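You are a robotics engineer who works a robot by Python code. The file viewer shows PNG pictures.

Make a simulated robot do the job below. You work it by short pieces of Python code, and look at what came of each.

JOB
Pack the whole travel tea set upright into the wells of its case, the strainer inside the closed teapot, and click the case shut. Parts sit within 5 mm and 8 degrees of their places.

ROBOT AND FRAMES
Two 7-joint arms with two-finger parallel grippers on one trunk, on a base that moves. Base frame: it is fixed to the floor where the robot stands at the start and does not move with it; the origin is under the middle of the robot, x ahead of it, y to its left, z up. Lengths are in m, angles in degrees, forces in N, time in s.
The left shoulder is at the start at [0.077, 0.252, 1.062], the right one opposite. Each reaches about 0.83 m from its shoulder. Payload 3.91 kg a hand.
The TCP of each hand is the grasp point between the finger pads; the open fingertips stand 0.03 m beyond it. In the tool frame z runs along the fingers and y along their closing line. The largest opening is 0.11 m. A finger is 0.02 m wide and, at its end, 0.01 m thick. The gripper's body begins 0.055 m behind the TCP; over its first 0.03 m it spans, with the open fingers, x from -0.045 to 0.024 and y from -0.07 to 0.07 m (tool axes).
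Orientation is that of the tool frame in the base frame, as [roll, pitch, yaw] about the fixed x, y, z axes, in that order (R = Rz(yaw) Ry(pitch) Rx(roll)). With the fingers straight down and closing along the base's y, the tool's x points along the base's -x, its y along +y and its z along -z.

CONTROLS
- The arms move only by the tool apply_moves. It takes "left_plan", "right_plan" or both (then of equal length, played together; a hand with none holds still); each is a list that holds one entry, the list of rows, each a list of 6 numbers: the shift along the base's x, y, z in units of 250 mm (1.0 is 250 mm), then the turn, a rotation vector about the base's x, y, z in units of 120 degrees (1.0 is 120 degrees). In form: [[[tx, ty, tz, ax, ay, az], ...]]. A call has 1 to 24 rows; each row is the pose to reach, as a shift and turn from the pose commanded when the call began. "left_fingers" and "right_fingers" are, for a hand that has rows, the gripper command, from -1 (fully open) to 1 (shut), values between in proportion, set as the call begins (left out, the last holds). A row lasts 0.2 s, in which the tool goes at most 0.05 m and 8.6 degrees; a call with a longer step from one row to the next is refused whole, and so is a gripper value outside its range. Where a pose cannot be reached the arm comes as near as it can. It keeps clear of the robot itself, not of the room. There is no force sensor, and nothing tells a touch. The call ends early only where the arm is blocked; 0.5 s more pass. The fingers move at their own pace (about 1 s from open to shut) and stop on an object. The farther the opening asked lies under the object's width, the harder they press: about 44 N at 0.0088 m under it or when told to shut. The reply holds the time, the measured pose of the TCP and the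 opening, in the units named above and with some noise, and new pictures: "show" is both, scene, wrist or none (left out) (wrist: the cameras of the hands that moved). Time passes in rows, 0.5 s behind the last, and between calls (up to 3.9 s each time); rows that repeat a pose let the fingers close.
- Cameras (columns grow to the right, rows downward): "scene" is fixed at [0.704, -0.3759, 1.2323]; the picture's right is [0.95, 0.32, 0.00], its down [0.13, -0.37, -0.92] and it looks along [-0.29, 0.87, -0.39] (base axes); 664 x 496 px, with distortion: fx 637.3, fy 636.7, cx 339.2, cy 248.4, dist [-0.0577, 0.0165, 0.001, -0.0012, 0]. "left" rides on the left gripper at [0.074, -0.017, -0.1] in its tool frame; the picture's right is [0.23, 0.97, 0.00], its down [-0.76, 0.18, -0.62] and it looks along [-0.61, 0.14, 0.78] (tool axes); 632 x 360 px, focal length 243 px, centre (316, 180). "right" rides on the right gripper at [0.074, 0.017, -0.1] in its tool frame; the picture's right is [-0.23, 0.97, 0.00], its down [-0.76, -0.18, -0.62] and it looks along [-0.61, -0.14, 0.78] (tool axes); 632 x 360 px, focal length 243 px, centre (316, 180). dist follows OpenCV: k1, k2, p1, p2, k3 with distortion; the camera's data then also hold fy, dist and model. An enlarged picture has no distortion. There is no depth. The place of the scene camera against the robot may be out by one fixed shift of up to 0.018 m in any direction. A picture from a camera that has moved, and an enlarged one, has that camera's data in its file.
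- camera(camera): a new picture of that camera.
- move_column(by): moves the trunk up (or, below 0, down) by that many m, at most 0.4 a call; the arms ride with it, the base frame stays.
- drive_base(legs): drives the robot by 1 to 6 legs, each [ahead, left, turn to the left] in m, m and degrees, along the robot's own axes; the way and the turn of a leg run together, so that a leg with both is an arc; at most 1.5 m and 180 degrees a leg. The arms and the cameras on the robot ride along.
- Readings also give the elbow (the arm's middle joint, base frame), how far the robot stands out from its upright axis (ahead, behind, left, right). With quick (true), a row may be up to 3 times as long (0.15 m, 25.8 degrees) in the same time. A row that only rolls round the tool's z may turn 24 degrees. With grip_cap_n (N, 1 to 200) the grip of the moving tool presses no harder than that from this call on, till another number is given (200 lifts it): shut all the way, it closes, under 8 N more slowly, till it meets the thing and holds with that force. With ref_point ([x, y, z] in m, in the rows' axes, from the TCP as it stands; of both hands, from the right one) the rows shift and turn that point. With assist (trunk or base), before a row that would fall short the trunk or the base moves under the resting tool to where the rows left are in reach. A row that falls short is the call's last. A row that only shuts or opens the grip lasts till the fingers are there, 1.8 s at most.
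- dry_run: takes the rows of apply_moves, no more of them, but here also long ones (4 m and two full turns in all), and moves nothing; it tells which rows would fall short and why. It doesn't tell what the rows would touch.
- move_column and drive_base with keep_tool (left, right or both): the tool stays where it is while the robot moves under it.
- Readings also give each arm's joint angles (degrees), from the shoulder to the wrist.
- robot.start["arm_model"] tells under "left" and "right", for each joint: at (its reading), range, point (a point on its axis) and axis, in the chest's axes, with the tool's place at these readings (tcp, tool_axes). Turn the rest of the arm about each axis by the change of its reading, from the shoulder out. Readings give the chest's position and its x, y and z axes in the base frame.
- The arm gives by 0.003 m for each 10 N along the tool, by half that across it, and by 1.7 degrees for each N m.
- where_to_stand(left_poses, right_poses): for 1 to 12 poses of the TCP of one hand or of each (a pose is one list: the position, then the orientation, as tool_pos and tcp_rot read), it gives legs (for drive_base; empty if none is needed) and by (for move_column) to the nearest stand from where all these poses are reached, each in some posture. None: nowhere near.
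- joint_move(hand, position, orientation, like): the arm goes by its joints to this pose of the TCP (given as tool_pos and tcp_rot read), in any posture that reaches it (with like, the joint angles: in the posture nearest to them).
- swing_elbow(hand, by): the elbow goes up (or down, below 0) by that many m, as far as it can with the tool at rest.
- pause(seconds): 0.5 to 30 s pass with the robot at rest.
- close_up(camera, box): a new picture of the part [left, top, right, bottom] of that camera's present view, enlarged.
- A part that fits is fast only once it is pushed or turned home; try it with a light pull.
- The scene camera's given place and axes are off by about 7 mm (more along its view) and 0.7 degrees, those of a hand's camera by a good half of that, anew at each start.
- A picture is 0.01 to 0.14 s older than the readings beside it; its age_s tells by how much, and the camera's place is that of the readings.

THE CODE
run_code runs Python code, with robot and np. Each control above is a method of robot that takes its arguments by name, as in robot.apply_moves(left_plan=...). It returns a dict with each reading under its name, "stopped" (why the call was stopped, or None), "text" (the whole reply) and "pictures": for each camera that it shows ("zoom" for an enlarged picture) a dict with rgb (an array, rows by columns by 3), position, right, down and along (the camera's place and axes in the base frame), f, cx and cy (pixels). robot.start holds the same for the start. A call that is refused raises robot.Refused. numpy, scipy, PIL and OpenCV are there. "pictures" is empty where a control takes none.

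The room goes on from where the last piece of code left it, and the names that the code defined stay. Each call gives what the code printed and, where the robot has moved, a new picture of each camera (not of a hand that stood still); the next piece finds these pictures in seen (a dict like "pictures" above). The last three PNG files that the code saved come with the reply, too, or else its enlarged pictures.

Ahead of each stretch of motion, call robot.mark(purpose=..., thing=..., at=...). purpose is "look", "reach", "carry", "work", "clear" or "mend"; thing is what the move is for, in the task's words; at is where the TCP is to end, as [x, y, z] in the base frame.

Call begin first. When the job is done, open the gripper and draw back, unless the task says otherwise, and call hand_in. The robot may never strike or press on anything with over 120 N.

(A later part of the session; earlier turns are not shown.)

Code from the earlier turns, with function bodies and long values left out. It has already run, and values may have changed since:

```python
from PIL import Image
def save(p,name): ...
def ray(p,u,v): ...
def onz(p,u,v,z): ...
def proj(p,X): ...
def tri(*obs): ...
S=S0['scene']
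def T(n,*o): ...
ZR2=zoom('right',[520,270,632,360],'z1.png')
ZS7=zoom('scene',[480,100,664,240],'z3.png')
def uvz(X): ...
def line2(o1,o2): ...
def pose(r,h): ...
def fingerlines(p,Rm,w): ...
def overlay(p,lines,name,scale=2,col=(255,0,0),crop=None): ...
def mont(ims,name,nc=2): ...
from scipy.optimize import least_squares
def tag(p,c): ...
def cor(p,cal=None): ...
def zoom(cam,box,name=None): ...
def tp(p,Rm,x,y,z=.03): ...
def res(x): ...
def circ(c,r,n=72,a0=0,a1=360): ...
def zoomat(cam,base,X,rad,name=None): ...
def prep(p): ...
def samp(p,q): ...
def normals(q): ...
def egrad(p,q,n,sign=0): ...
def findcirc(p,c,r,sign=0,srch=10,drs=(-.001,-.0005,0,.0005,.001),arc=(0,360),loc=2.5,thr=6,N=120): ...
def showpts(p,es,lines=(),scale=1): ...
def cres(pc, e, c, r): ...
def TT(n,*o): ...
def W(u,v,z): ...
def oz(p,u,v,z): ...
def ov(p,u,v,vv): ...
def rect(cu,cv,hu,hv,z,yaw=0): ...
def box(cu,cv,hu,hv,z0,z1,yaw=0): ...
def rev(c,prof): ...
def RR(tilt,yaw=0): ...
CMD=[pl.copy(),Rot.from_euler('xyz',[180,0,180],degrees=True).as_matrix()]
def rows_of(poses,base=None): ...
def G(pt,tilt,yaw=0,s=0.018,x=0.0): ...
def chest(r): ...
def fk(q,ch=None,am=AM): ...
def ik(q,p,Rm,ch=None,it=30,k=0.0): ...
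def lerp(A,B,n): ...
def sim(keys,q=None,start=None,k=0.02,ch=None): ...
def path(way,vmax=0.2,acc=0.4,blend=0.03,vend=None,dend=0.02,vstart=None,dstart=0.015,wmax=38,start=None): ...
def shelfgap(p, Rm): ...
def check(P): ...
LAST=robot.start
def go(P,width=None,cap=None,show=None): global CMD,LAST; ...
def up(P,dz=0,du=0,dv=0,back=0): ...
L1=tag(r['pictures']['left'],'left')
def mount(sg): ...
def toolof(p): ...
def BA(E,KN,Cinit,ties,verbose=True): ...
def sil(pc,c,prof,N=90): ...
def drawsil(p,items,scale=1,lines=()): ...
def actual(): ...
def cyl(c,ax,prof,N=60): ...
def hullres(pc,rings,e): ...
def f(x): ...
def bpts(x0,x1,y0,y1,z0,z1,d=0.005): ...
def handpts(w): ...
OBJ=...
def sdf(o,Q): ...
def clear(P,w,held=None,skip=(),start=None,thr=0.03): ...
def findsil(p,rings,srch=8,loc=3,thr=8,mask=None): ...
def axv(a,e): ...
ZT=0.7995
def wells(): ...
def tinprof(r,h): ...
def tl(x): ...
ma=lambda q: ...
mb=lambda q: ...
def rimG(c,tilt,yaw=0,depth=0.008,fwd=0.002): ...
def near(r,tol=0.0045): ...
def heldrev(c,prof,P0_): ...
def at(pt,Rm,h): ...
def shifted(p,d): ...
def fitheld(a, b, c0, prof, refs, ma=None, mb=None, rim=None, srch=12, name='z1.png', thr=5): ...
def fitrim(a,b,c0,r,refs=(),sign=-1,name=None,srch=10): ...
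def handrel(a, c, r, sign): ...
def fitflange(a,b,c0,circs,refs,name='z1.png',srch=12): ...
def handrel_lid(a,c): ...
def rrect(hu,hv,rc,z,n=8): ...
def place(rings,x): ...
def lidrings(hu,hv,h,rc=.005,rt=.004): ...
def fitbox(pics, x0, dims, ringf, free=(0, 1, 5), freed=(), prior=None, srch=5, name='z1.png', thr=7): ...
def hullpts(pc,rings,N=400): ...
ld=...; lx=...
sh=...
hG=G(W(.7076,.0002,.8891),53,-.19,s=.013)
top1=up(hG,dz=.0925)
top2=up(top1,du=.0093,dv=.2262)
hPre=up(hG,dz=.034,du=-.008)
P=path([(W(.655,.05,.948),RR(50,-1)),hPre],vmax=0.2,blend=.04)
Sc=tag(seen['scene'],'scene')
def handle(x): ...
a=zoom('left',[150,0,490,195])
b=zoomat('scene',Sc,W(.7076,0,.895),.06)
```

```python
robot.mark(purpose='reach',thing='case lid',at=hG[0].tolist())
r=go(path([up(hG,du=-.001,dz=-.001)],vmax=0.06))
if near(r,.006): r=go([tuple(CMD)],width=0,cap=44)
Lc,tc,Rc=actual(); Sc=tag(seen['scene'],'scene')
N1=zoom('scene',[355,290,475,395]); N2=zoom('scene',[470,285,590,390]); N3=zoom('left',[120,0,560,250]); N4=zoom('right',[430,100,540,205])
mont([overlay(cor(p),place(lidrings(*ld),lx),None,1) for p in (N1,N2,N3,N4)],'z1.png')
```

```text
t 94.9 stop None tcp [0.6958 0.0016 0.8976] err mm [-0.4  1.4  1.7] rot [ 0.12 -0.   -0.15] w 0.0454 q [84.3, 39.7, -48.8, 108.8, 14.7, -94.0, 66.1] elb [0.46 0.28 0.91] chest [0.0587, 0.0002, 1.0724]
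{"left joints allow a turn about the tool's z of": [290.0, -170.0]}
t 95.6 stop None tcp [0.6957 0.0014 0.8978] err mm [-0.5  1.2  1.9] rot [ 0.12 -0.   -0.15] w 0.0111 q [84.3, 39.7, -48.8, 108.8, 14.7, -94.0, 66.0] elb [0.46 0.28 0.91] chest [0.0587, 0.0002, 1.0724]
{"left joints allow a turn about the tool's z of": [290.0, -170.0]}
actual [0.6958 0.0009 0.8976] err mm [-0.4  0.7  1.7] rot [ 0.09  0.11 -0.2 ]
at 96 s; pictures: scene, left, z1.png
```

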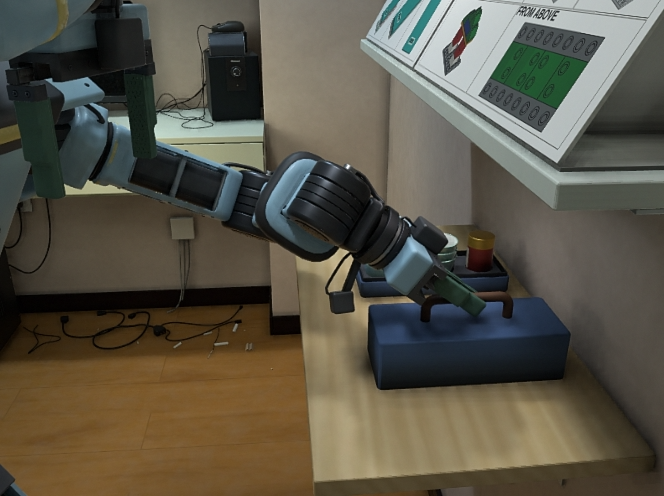

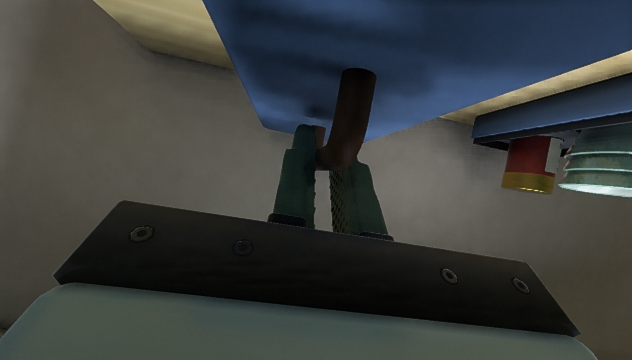

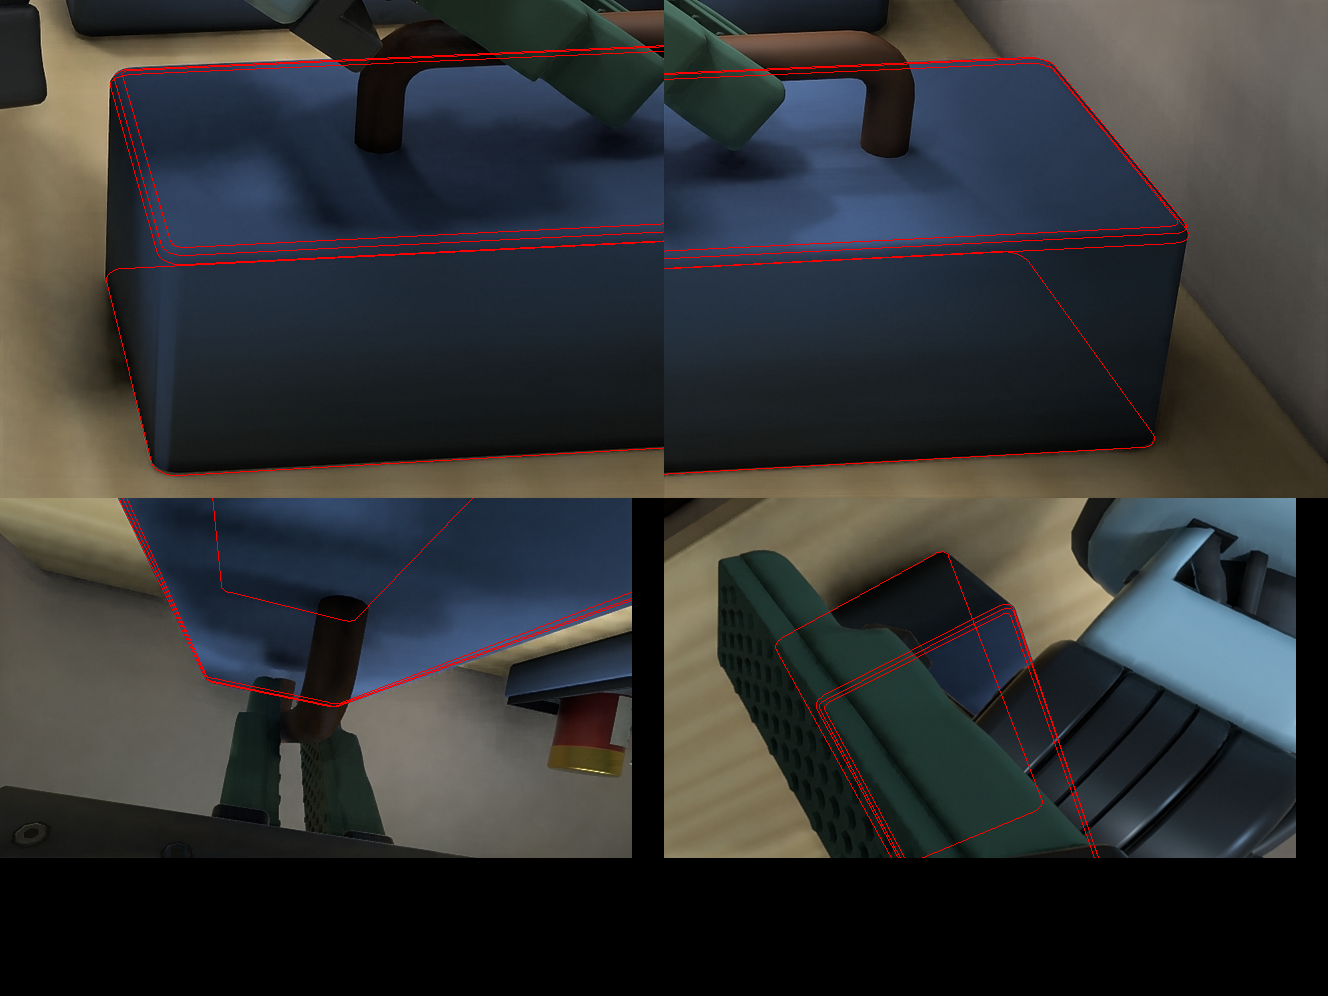

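```python
act=up(CMD,dz=.0012,dv=.0005); lidh=(np.vstack(place(lidrings(*ld),lx)+place([bpts(-.112,.112,-.0469,.0469,0,0.0001,.006)],lx))-act[0])@act[1]; hl=act[1].T@(W(*lx[:3])-act[0]); Rm=CMD[1]
mid=at(W(.7150,.115,.894),Rm,hl)
P=path([at(W(.7080,.005,.845),Rm,hl),mid],vmax=0.14,blend=.035,vstart=.05,dstart=.008,acc=.3); check(P); clear(P,.011,lidh,skip=('lid','handle'),thr=.04)
robot.mark(purpose='carry',thing='case lid',at=at(W(.7167,.2264,.8265),Rm,hl)[0].tolist())
r=go(P)
Lc,tc,Rc=actual(); Sc=tag(seen['scene'],'scene')
lxx=np.r_[uvz(CMD[0]+CMD[1]@hl),lx[3:]]
N1=zoomat('scene',Sc,W(lxx[0]-.06,lxx[1],lxx[2]+.025),.055); N2=zoomat('scene',Sc,W(lxx[0]+.06,lxx[1],lxx[2]+.025),.055); N3=zoom('left',[120,0,560,250])
mont([overlay(cor(p),place(lidrings(*ld),lxx),None,1) for p in (N1,N2,N3)],'z1.png')
```

```text
9 rows; shelf gap 0.018; every row is in reach
clear mm: [(1, 'held', 'table', np.int64(0)), (25, 'body', 'shelf', np.int64(8)), (26, 'body', 'strip', np.int64(8)), (33, 'held', 'wall', np.int64(8)), (37, 'held', 'pot', np.int64(8))]
t 97.7 stop None tcp [0.7031 0.1148 0.993 ] err mm [-0.7 -0.7  1.4] rot [ 0.06 -0.   -0.23] w 0.0111 q [86.5, 56.7, -36.2, 116.4, 32.1, -94.4, 57.7] elb [0.45 0.37 0.97] chest [0.0591, 0.0007, 1.073]
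{"left joints allow a turn about the tool's z of": [250.0, -190.0]}
actual [0.7041 0.1154 0.9932] err mm [ 0.3 -0.1  1.6] rot [ 0.02  0.09 -0.23]
at 98 s; pictures: scene, left, z1.png
```

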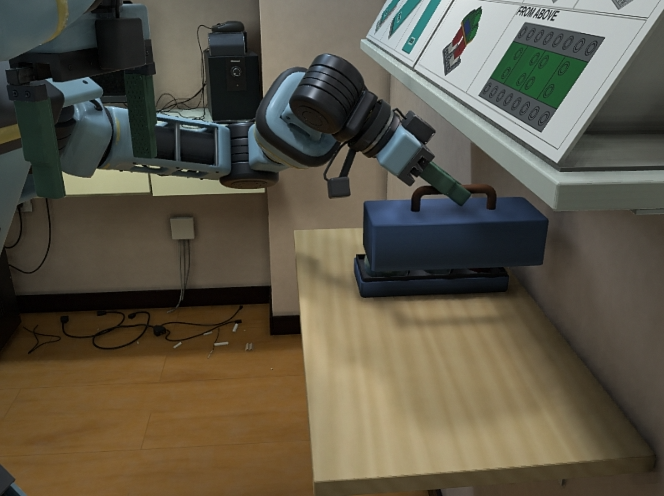

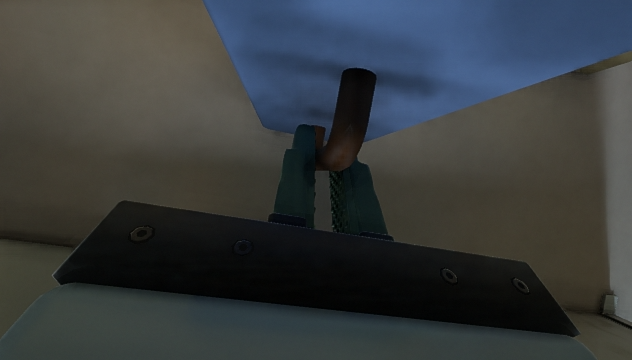

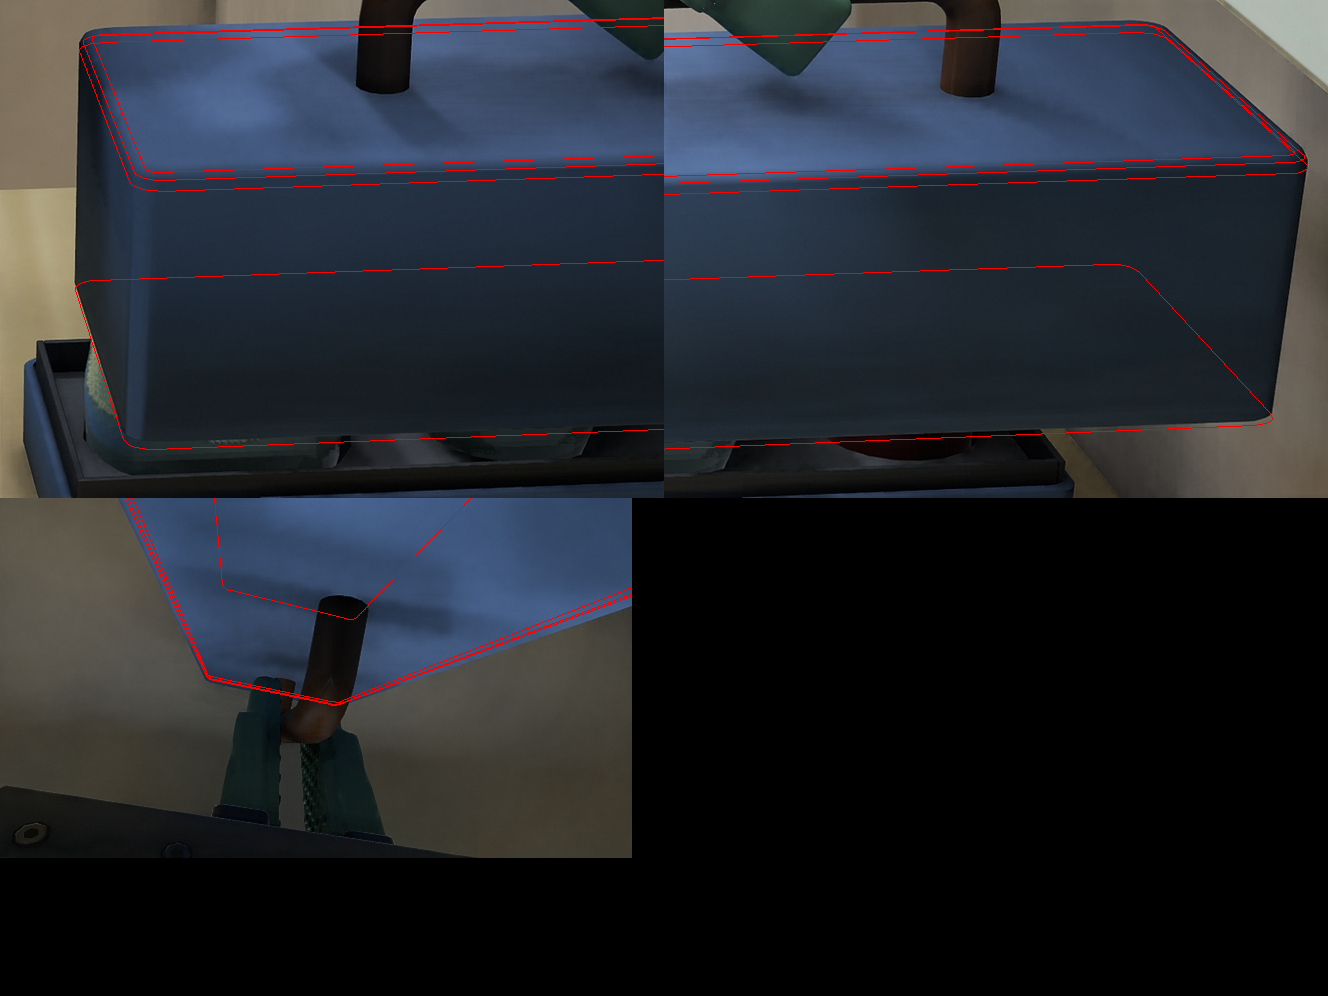

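```python
over=at(W(.7167,.2264,.893),Rm,hl); hov=at(W(.7167,.2264,.8355),Rm,hl)
P1=path([over],vmax=0.13,acc=.25); P2=path([hov],vmax=0.06,acc=.2,start=over)
P=P1+P2; check(P)
r=go(P)
Lc,tc,Rc=actual(); Sc=tag(seen['scene'],'scene')
lxx=np.r_[uvz(CMD[0]+CMD[1]@hl),lx[3:]]
def lidpics():
    return [zoomat('scene',S,W(.7167-.065,.2264,.85),.055),zoomat('scene',S,W(.7167+.065,.2264,.85),.055),zoom('right',[527,30,632,90]),zoom('right',[527,80,632,140]),zoom('right',[527,125,632,185]),zoom('left',[120,0,560,250])]
NP=lidpics()
cx_=np.array([.7167,.2264,.8,0,0,np.radians(-.16)])
casel=place([rrect(.112,.0469,.0058,0),rrect(.112,.0469,.0058,.0265),rrect(.1082,.0433,.0002,.0309)],cx_)
mont([overlay(cor(p),place(lidrings(*ld),lxx)+casel,None,1) for p in NP],'z1.png',3)
mont([Image.fromarray(p['rgb']) for p in NP],'z2.png',3)
```

```text
14 rows; shelf gap 0.018; every row is in reach
t 100.9 stop None tcp [0.7055 0.2271 0.9321] err mm [-0.   0.2 -1. ] rot [ 0.06 -0.   -0.23] w 0.0111 q [63.2, 80.1, -28.0, 118.2, 38.3, -69.0, 63.1] elb [0.36 0.47 1.02] chest [0.0592, 0.0007, 1.073]
{"left joints allow a turn about the tool's z of": [240.0, -220.0]}
actual [0.7067 0.2277 0.9339] err mm [1.2 0.8 0.8] rot [ 0.02  0.06 -0.2 ]
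at 101 s; pictures: scene, left, z1.png, z2.png
```

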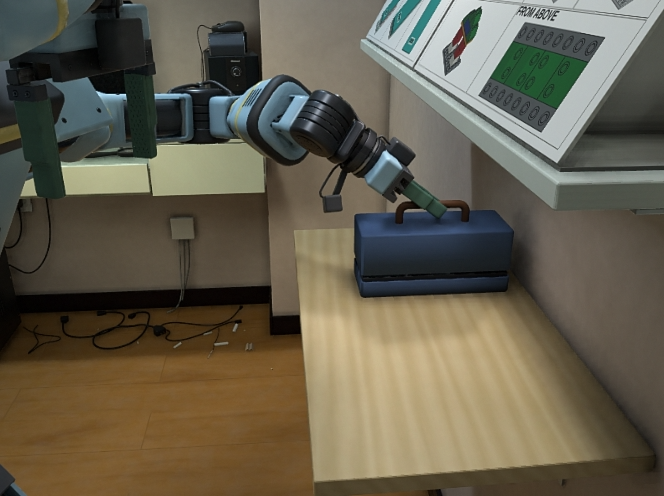

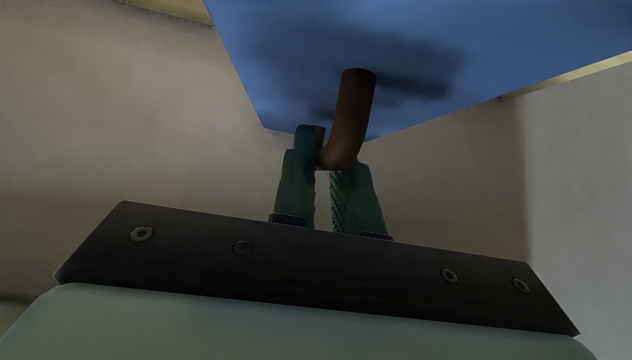

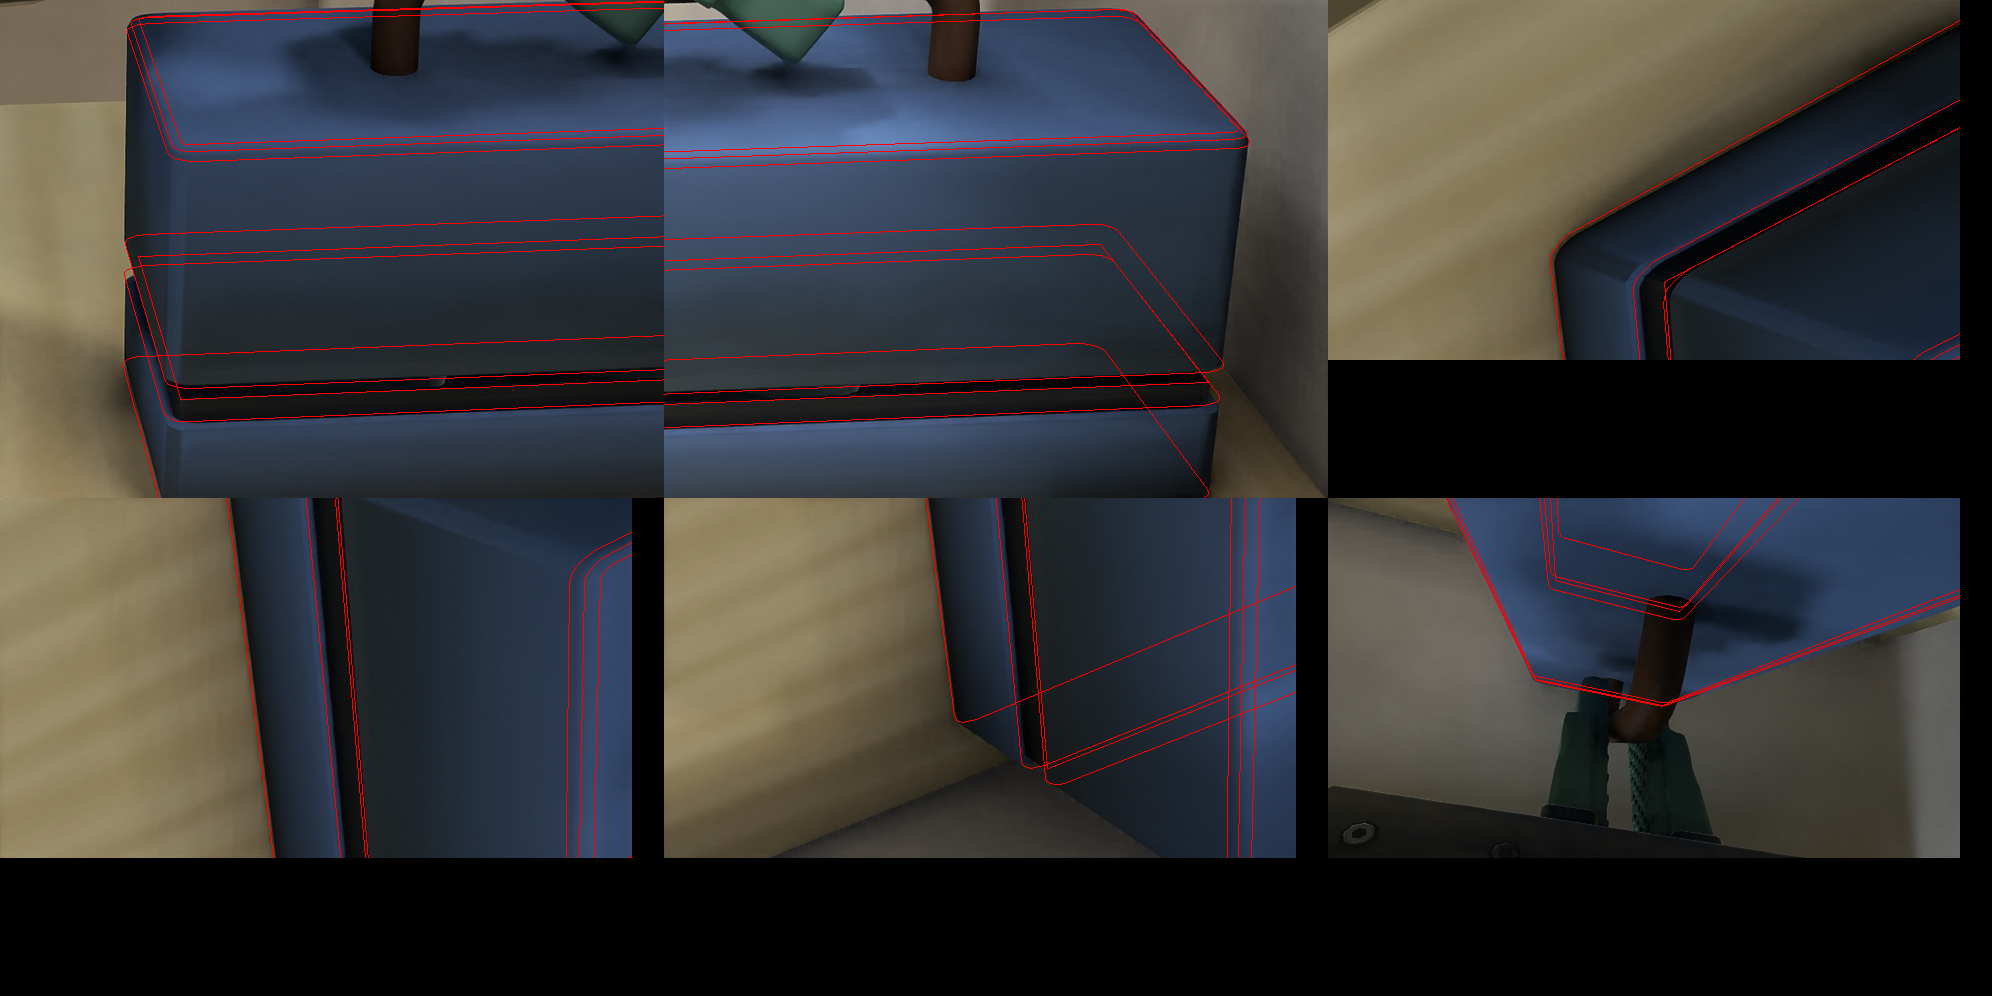

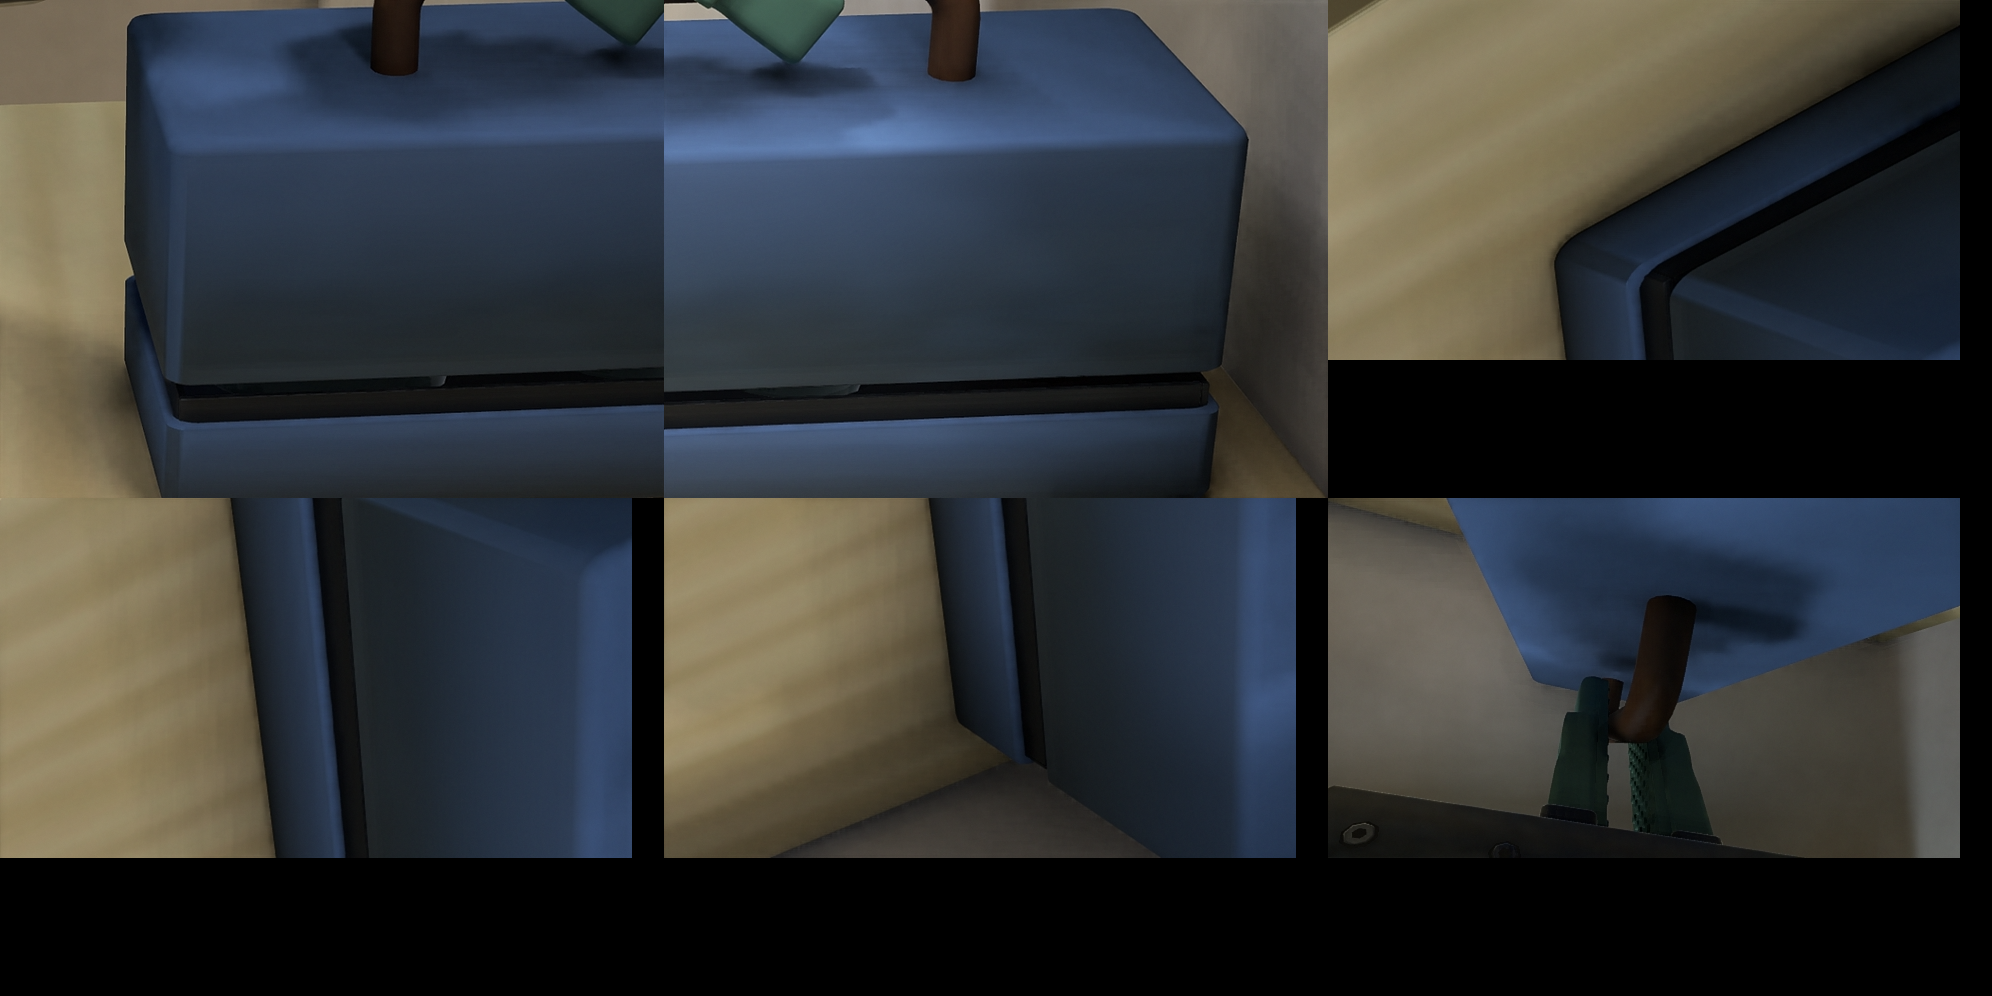

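```python
def caserings(): return [rrect(.112,.0469,.0058,0),rrect(.112,.0469,.0058,.0252)]
def fitboth(NP,lxx,cx0,name='z1.png',lidbottom=True):
    def un(v): 
        l=v[:6]; c=cx0.copy(); c[[0,1,5]]=v[6:9]; ps=[shifted(p,v[9:12]) if p['cam']=='right' else (shifted(p,v[12:15]) if p['cam']=='left' else p) for p in NP]; return l,c,ps
    v=np.r_[lxx,cx0[[0,1,5]],np.zeros(6)]
    for it in range(3):
        l,c,ps=un(v); LR=place(lidrings(*ld),l); CR=place(caserings(),c)
        el=[findsil(p,LR,srch=4 if it==0 else 0,loc=4,thr=5) for p in ps]
        ec=[findsil(p,CR,srch=3 if it==0 else 0,loc=4,thr=6,mask=lambda q,p=p:hullres(cor(p),LR,q)>6) if p['cam']!='left' else np.zeros((0,2)) for p in ps]
        def f(v):
            l,c,ps=un(v); LR=place(lidrings(*ld),l); CR=place(caserings(),c)
            return np.concatenate([hullres(cor(p),LR,e)/2 for p,e in zip(ps,el) if len(e)]+[hullres(cor(p),CR,e)/2 for p,e in zip(ps,ec) if len(e)]+[v[9:]/.0008,l[3:5]/.02])
        s=least_squares(f,v,x_scale=.01,loss='cauchy',f_scale=.5); v=s.x
    l,c,ps=un(v); print('lid',l[:3],np.round(np.degrees(l[3:]),2),'case',c[:2],round(np.degrees(c[5]),2),'shots',np.round(v[9:]*1000,1),'med',round(float(np.median(np.abs(s.fun)))*2,2))
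    mont([showpts(p,[a_,b_]) for p,a_,b_ in zip(ps,el,ec)],name,3); return l,c
lfit,cfit=fitboth(NP,lxx,cx_)
```

```text
lid [0.7166 0.2274 0.8357] [ 0.24  0.11 -0.29] case [0.7172 0.2273] -0.21 shots [-0.5  0.1 -0.2 -0.1  0.1 -0.8] med 0.25
at 101 s; pictures: z1.png
```

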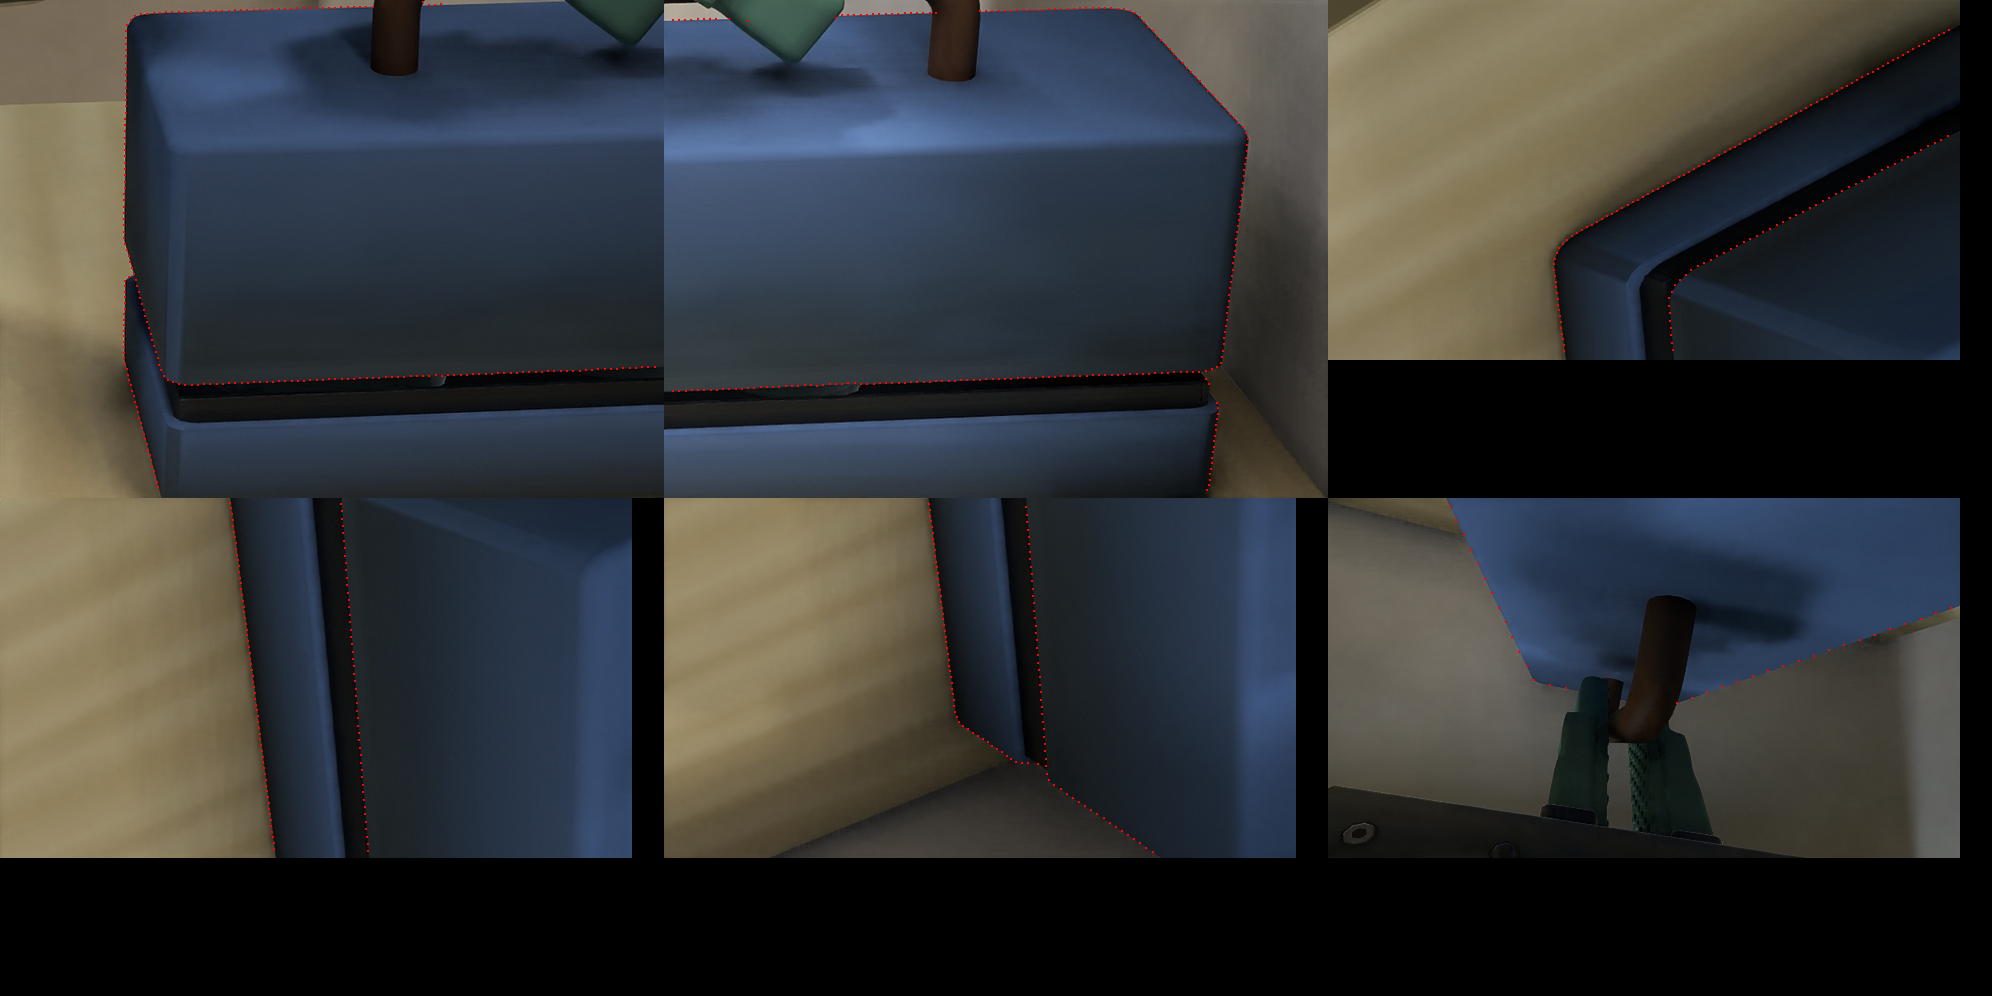

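```python
tgt=up(CMD,du=.0003,dv=-.0004,dz=-.0105)
robot.mark(purpose='carry',thing='case lid',at=tgt[0].tolist())
r=go(path([tgt],vmax=0.012))
Lc,tc,Rc=actual(); NP=lidpics()
l2,c2=fitboth(NP,lfit+[.0003,-.0004,-.008,0,0,0],cx_)
mont([Image.fromarray(p['rgb']) for p in NP],'z2.png',3)
```

```text
t 102.3 stop None tcp [0.7068 0.2273 0.9236] err mm [1.  0.8 1. ] rot [ 0.06 -0.   -0.03] w 0.0111 q [61.9, 80.0, -28.4, 118.0, 37.0, -67.8, 64.1] elb [0.36 0.47 1.01] chest [0.0591, 0.0006, 1.073]
{"left joints allow a turn about the tool's z of": [240.0, -220.0]}
actual [0.7049 0.2274 0.9244] err mm [-0.9  0.9  1.8] rot [-0.03  0.1  -0.09]
lid [0.7167 0.2275 0.8254] [ 0.53  0.1  -0.19] case [0.7171 0.2272] -0.28 shots [-0.2  0.5 -0.9 -0.2  0.5 -1.5] med 0.26
at 102 s; pictures: scene, left, z1.png, z2.png
```

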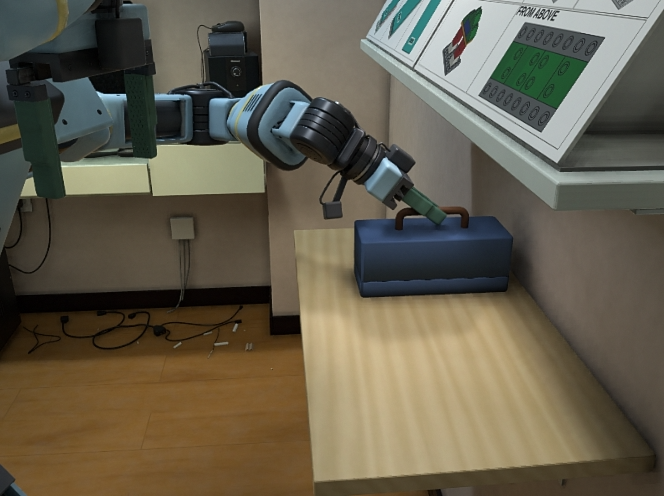

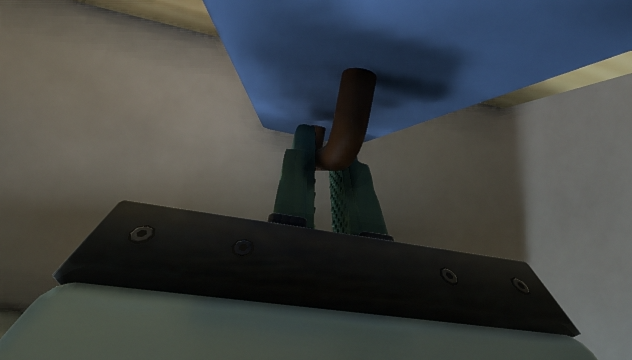

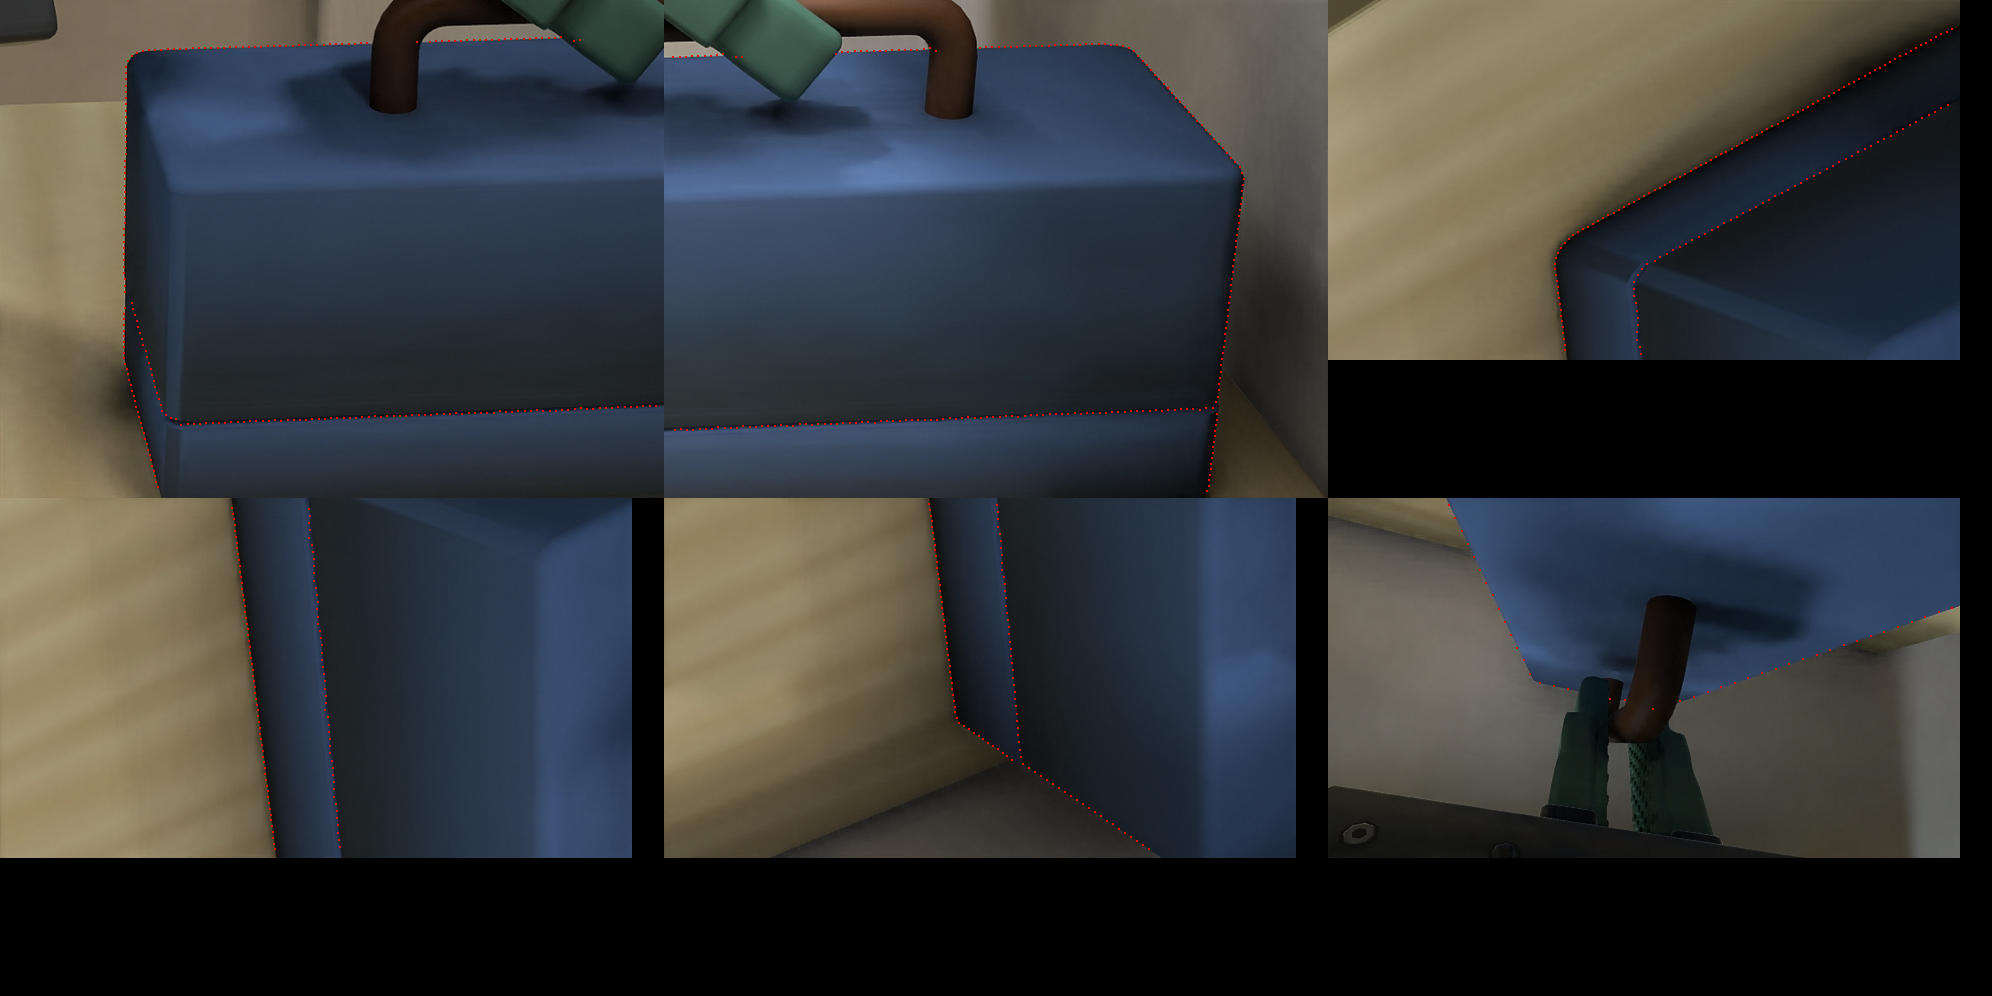

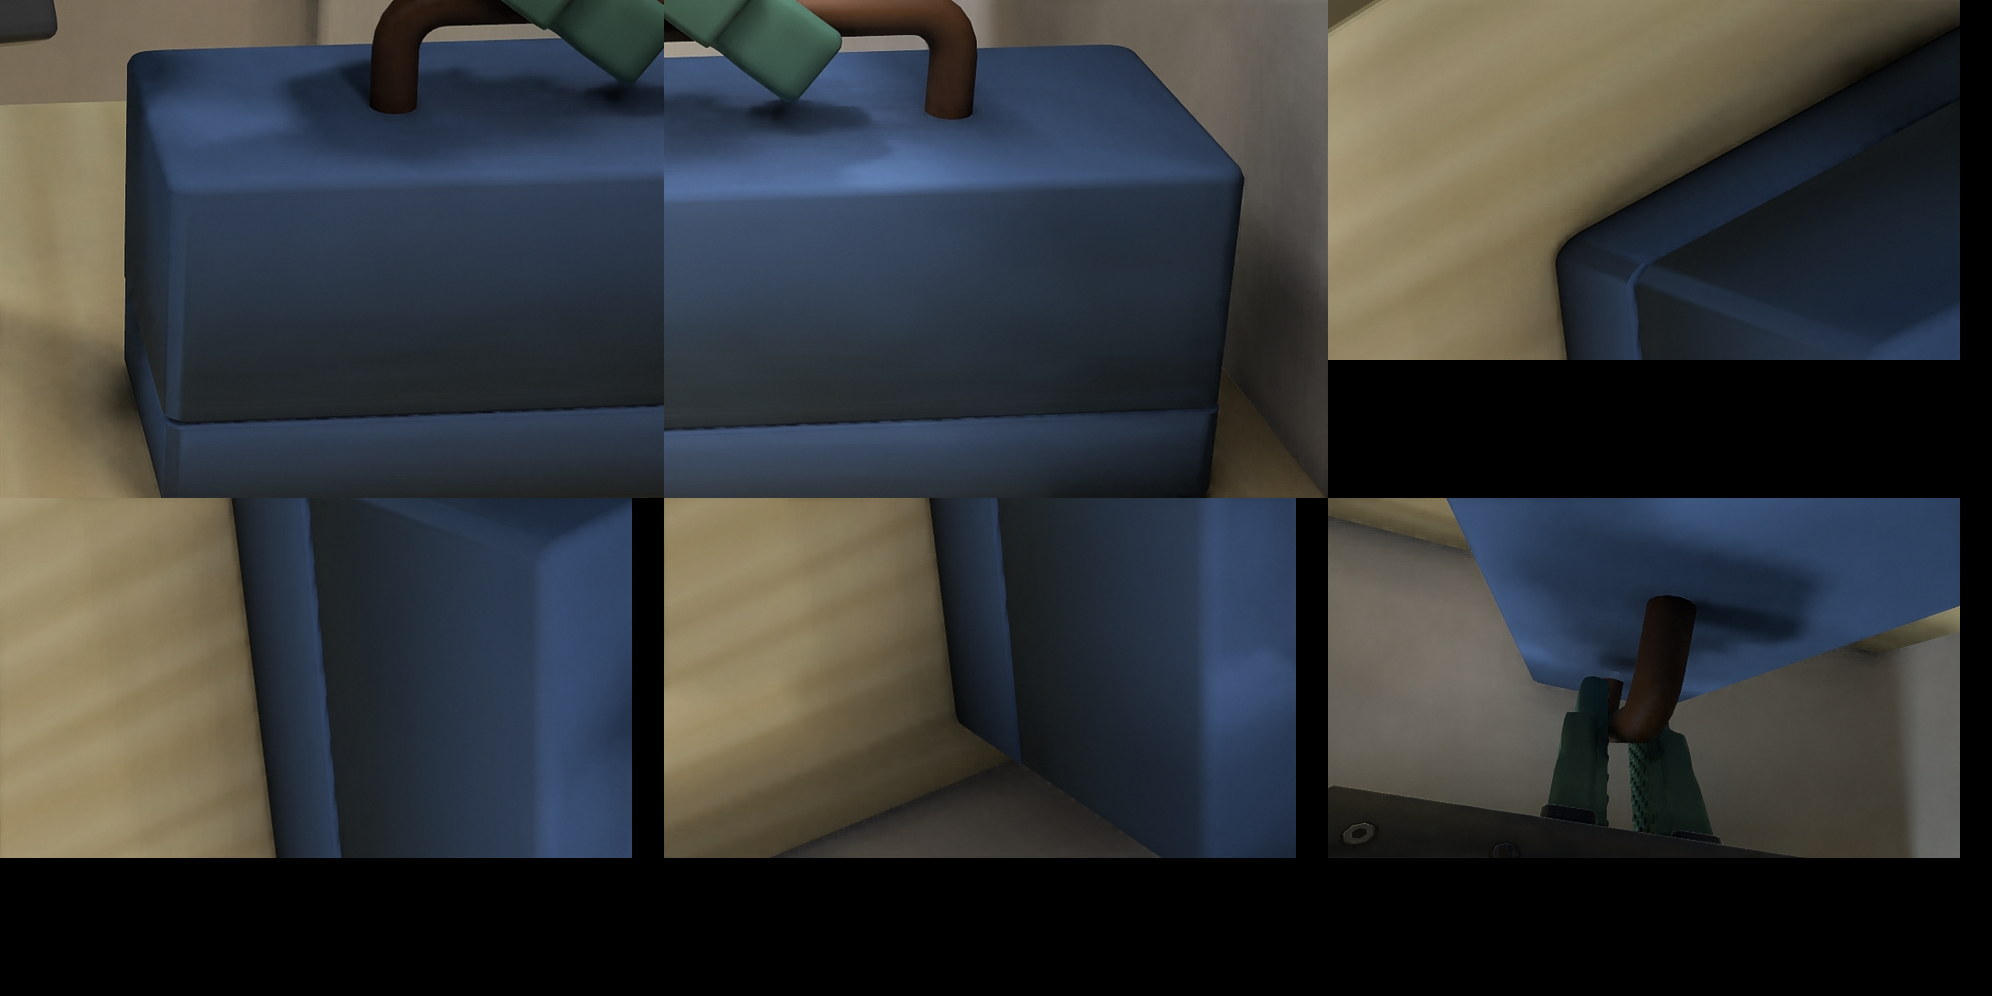

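```python
seat=(CMD[0].copy(),CMD[1].copy()); NP0=NP
press=up(seat,dz=-.008,du=.0018)
robot.mark(purpose='work',thing='case',at=press[0].tolist())
r=go(path([press],vmax=0.012)+[press])
Lc,tc,Rc=actual(); NP=lidpics()
l3,c3=fitboth(NP,l2,cx_)
mont([Image.fromarray(p['rgb']) for p in NP],'z2.png',3)
```

```text
t 103.5 stop None tcp [0.7069 0.2267 0.9237] err mm [-0.7  0.2  9.1] rot [ 0.06  0.1  -0.13] w 0.0111 q [64.8, 80.4, -31.4, 117.7, 37.2, -67.6, 64.4] elb [0.36 0.47 1.01] chest [0.06, -0.0007, 1.0705]
{"left joints allow a turn about the tool's z of": [240.0, -220.0]}
actual [0.7047 0.2259 0.924 ] err mm [-2.9 -0.6  9.4] rot [ 0.14  0.04 -0.15]
lid [0.717  0.2271 0.8254] [ 0.83  0.01 -0.32] case [0.7171 0.2271] -0.38 shots [-1.3 -0.2 -2.3 -0.1  1.4 -1.1] med 0.37
at 104 s; pictures: scene, z1.png, z2.png
```

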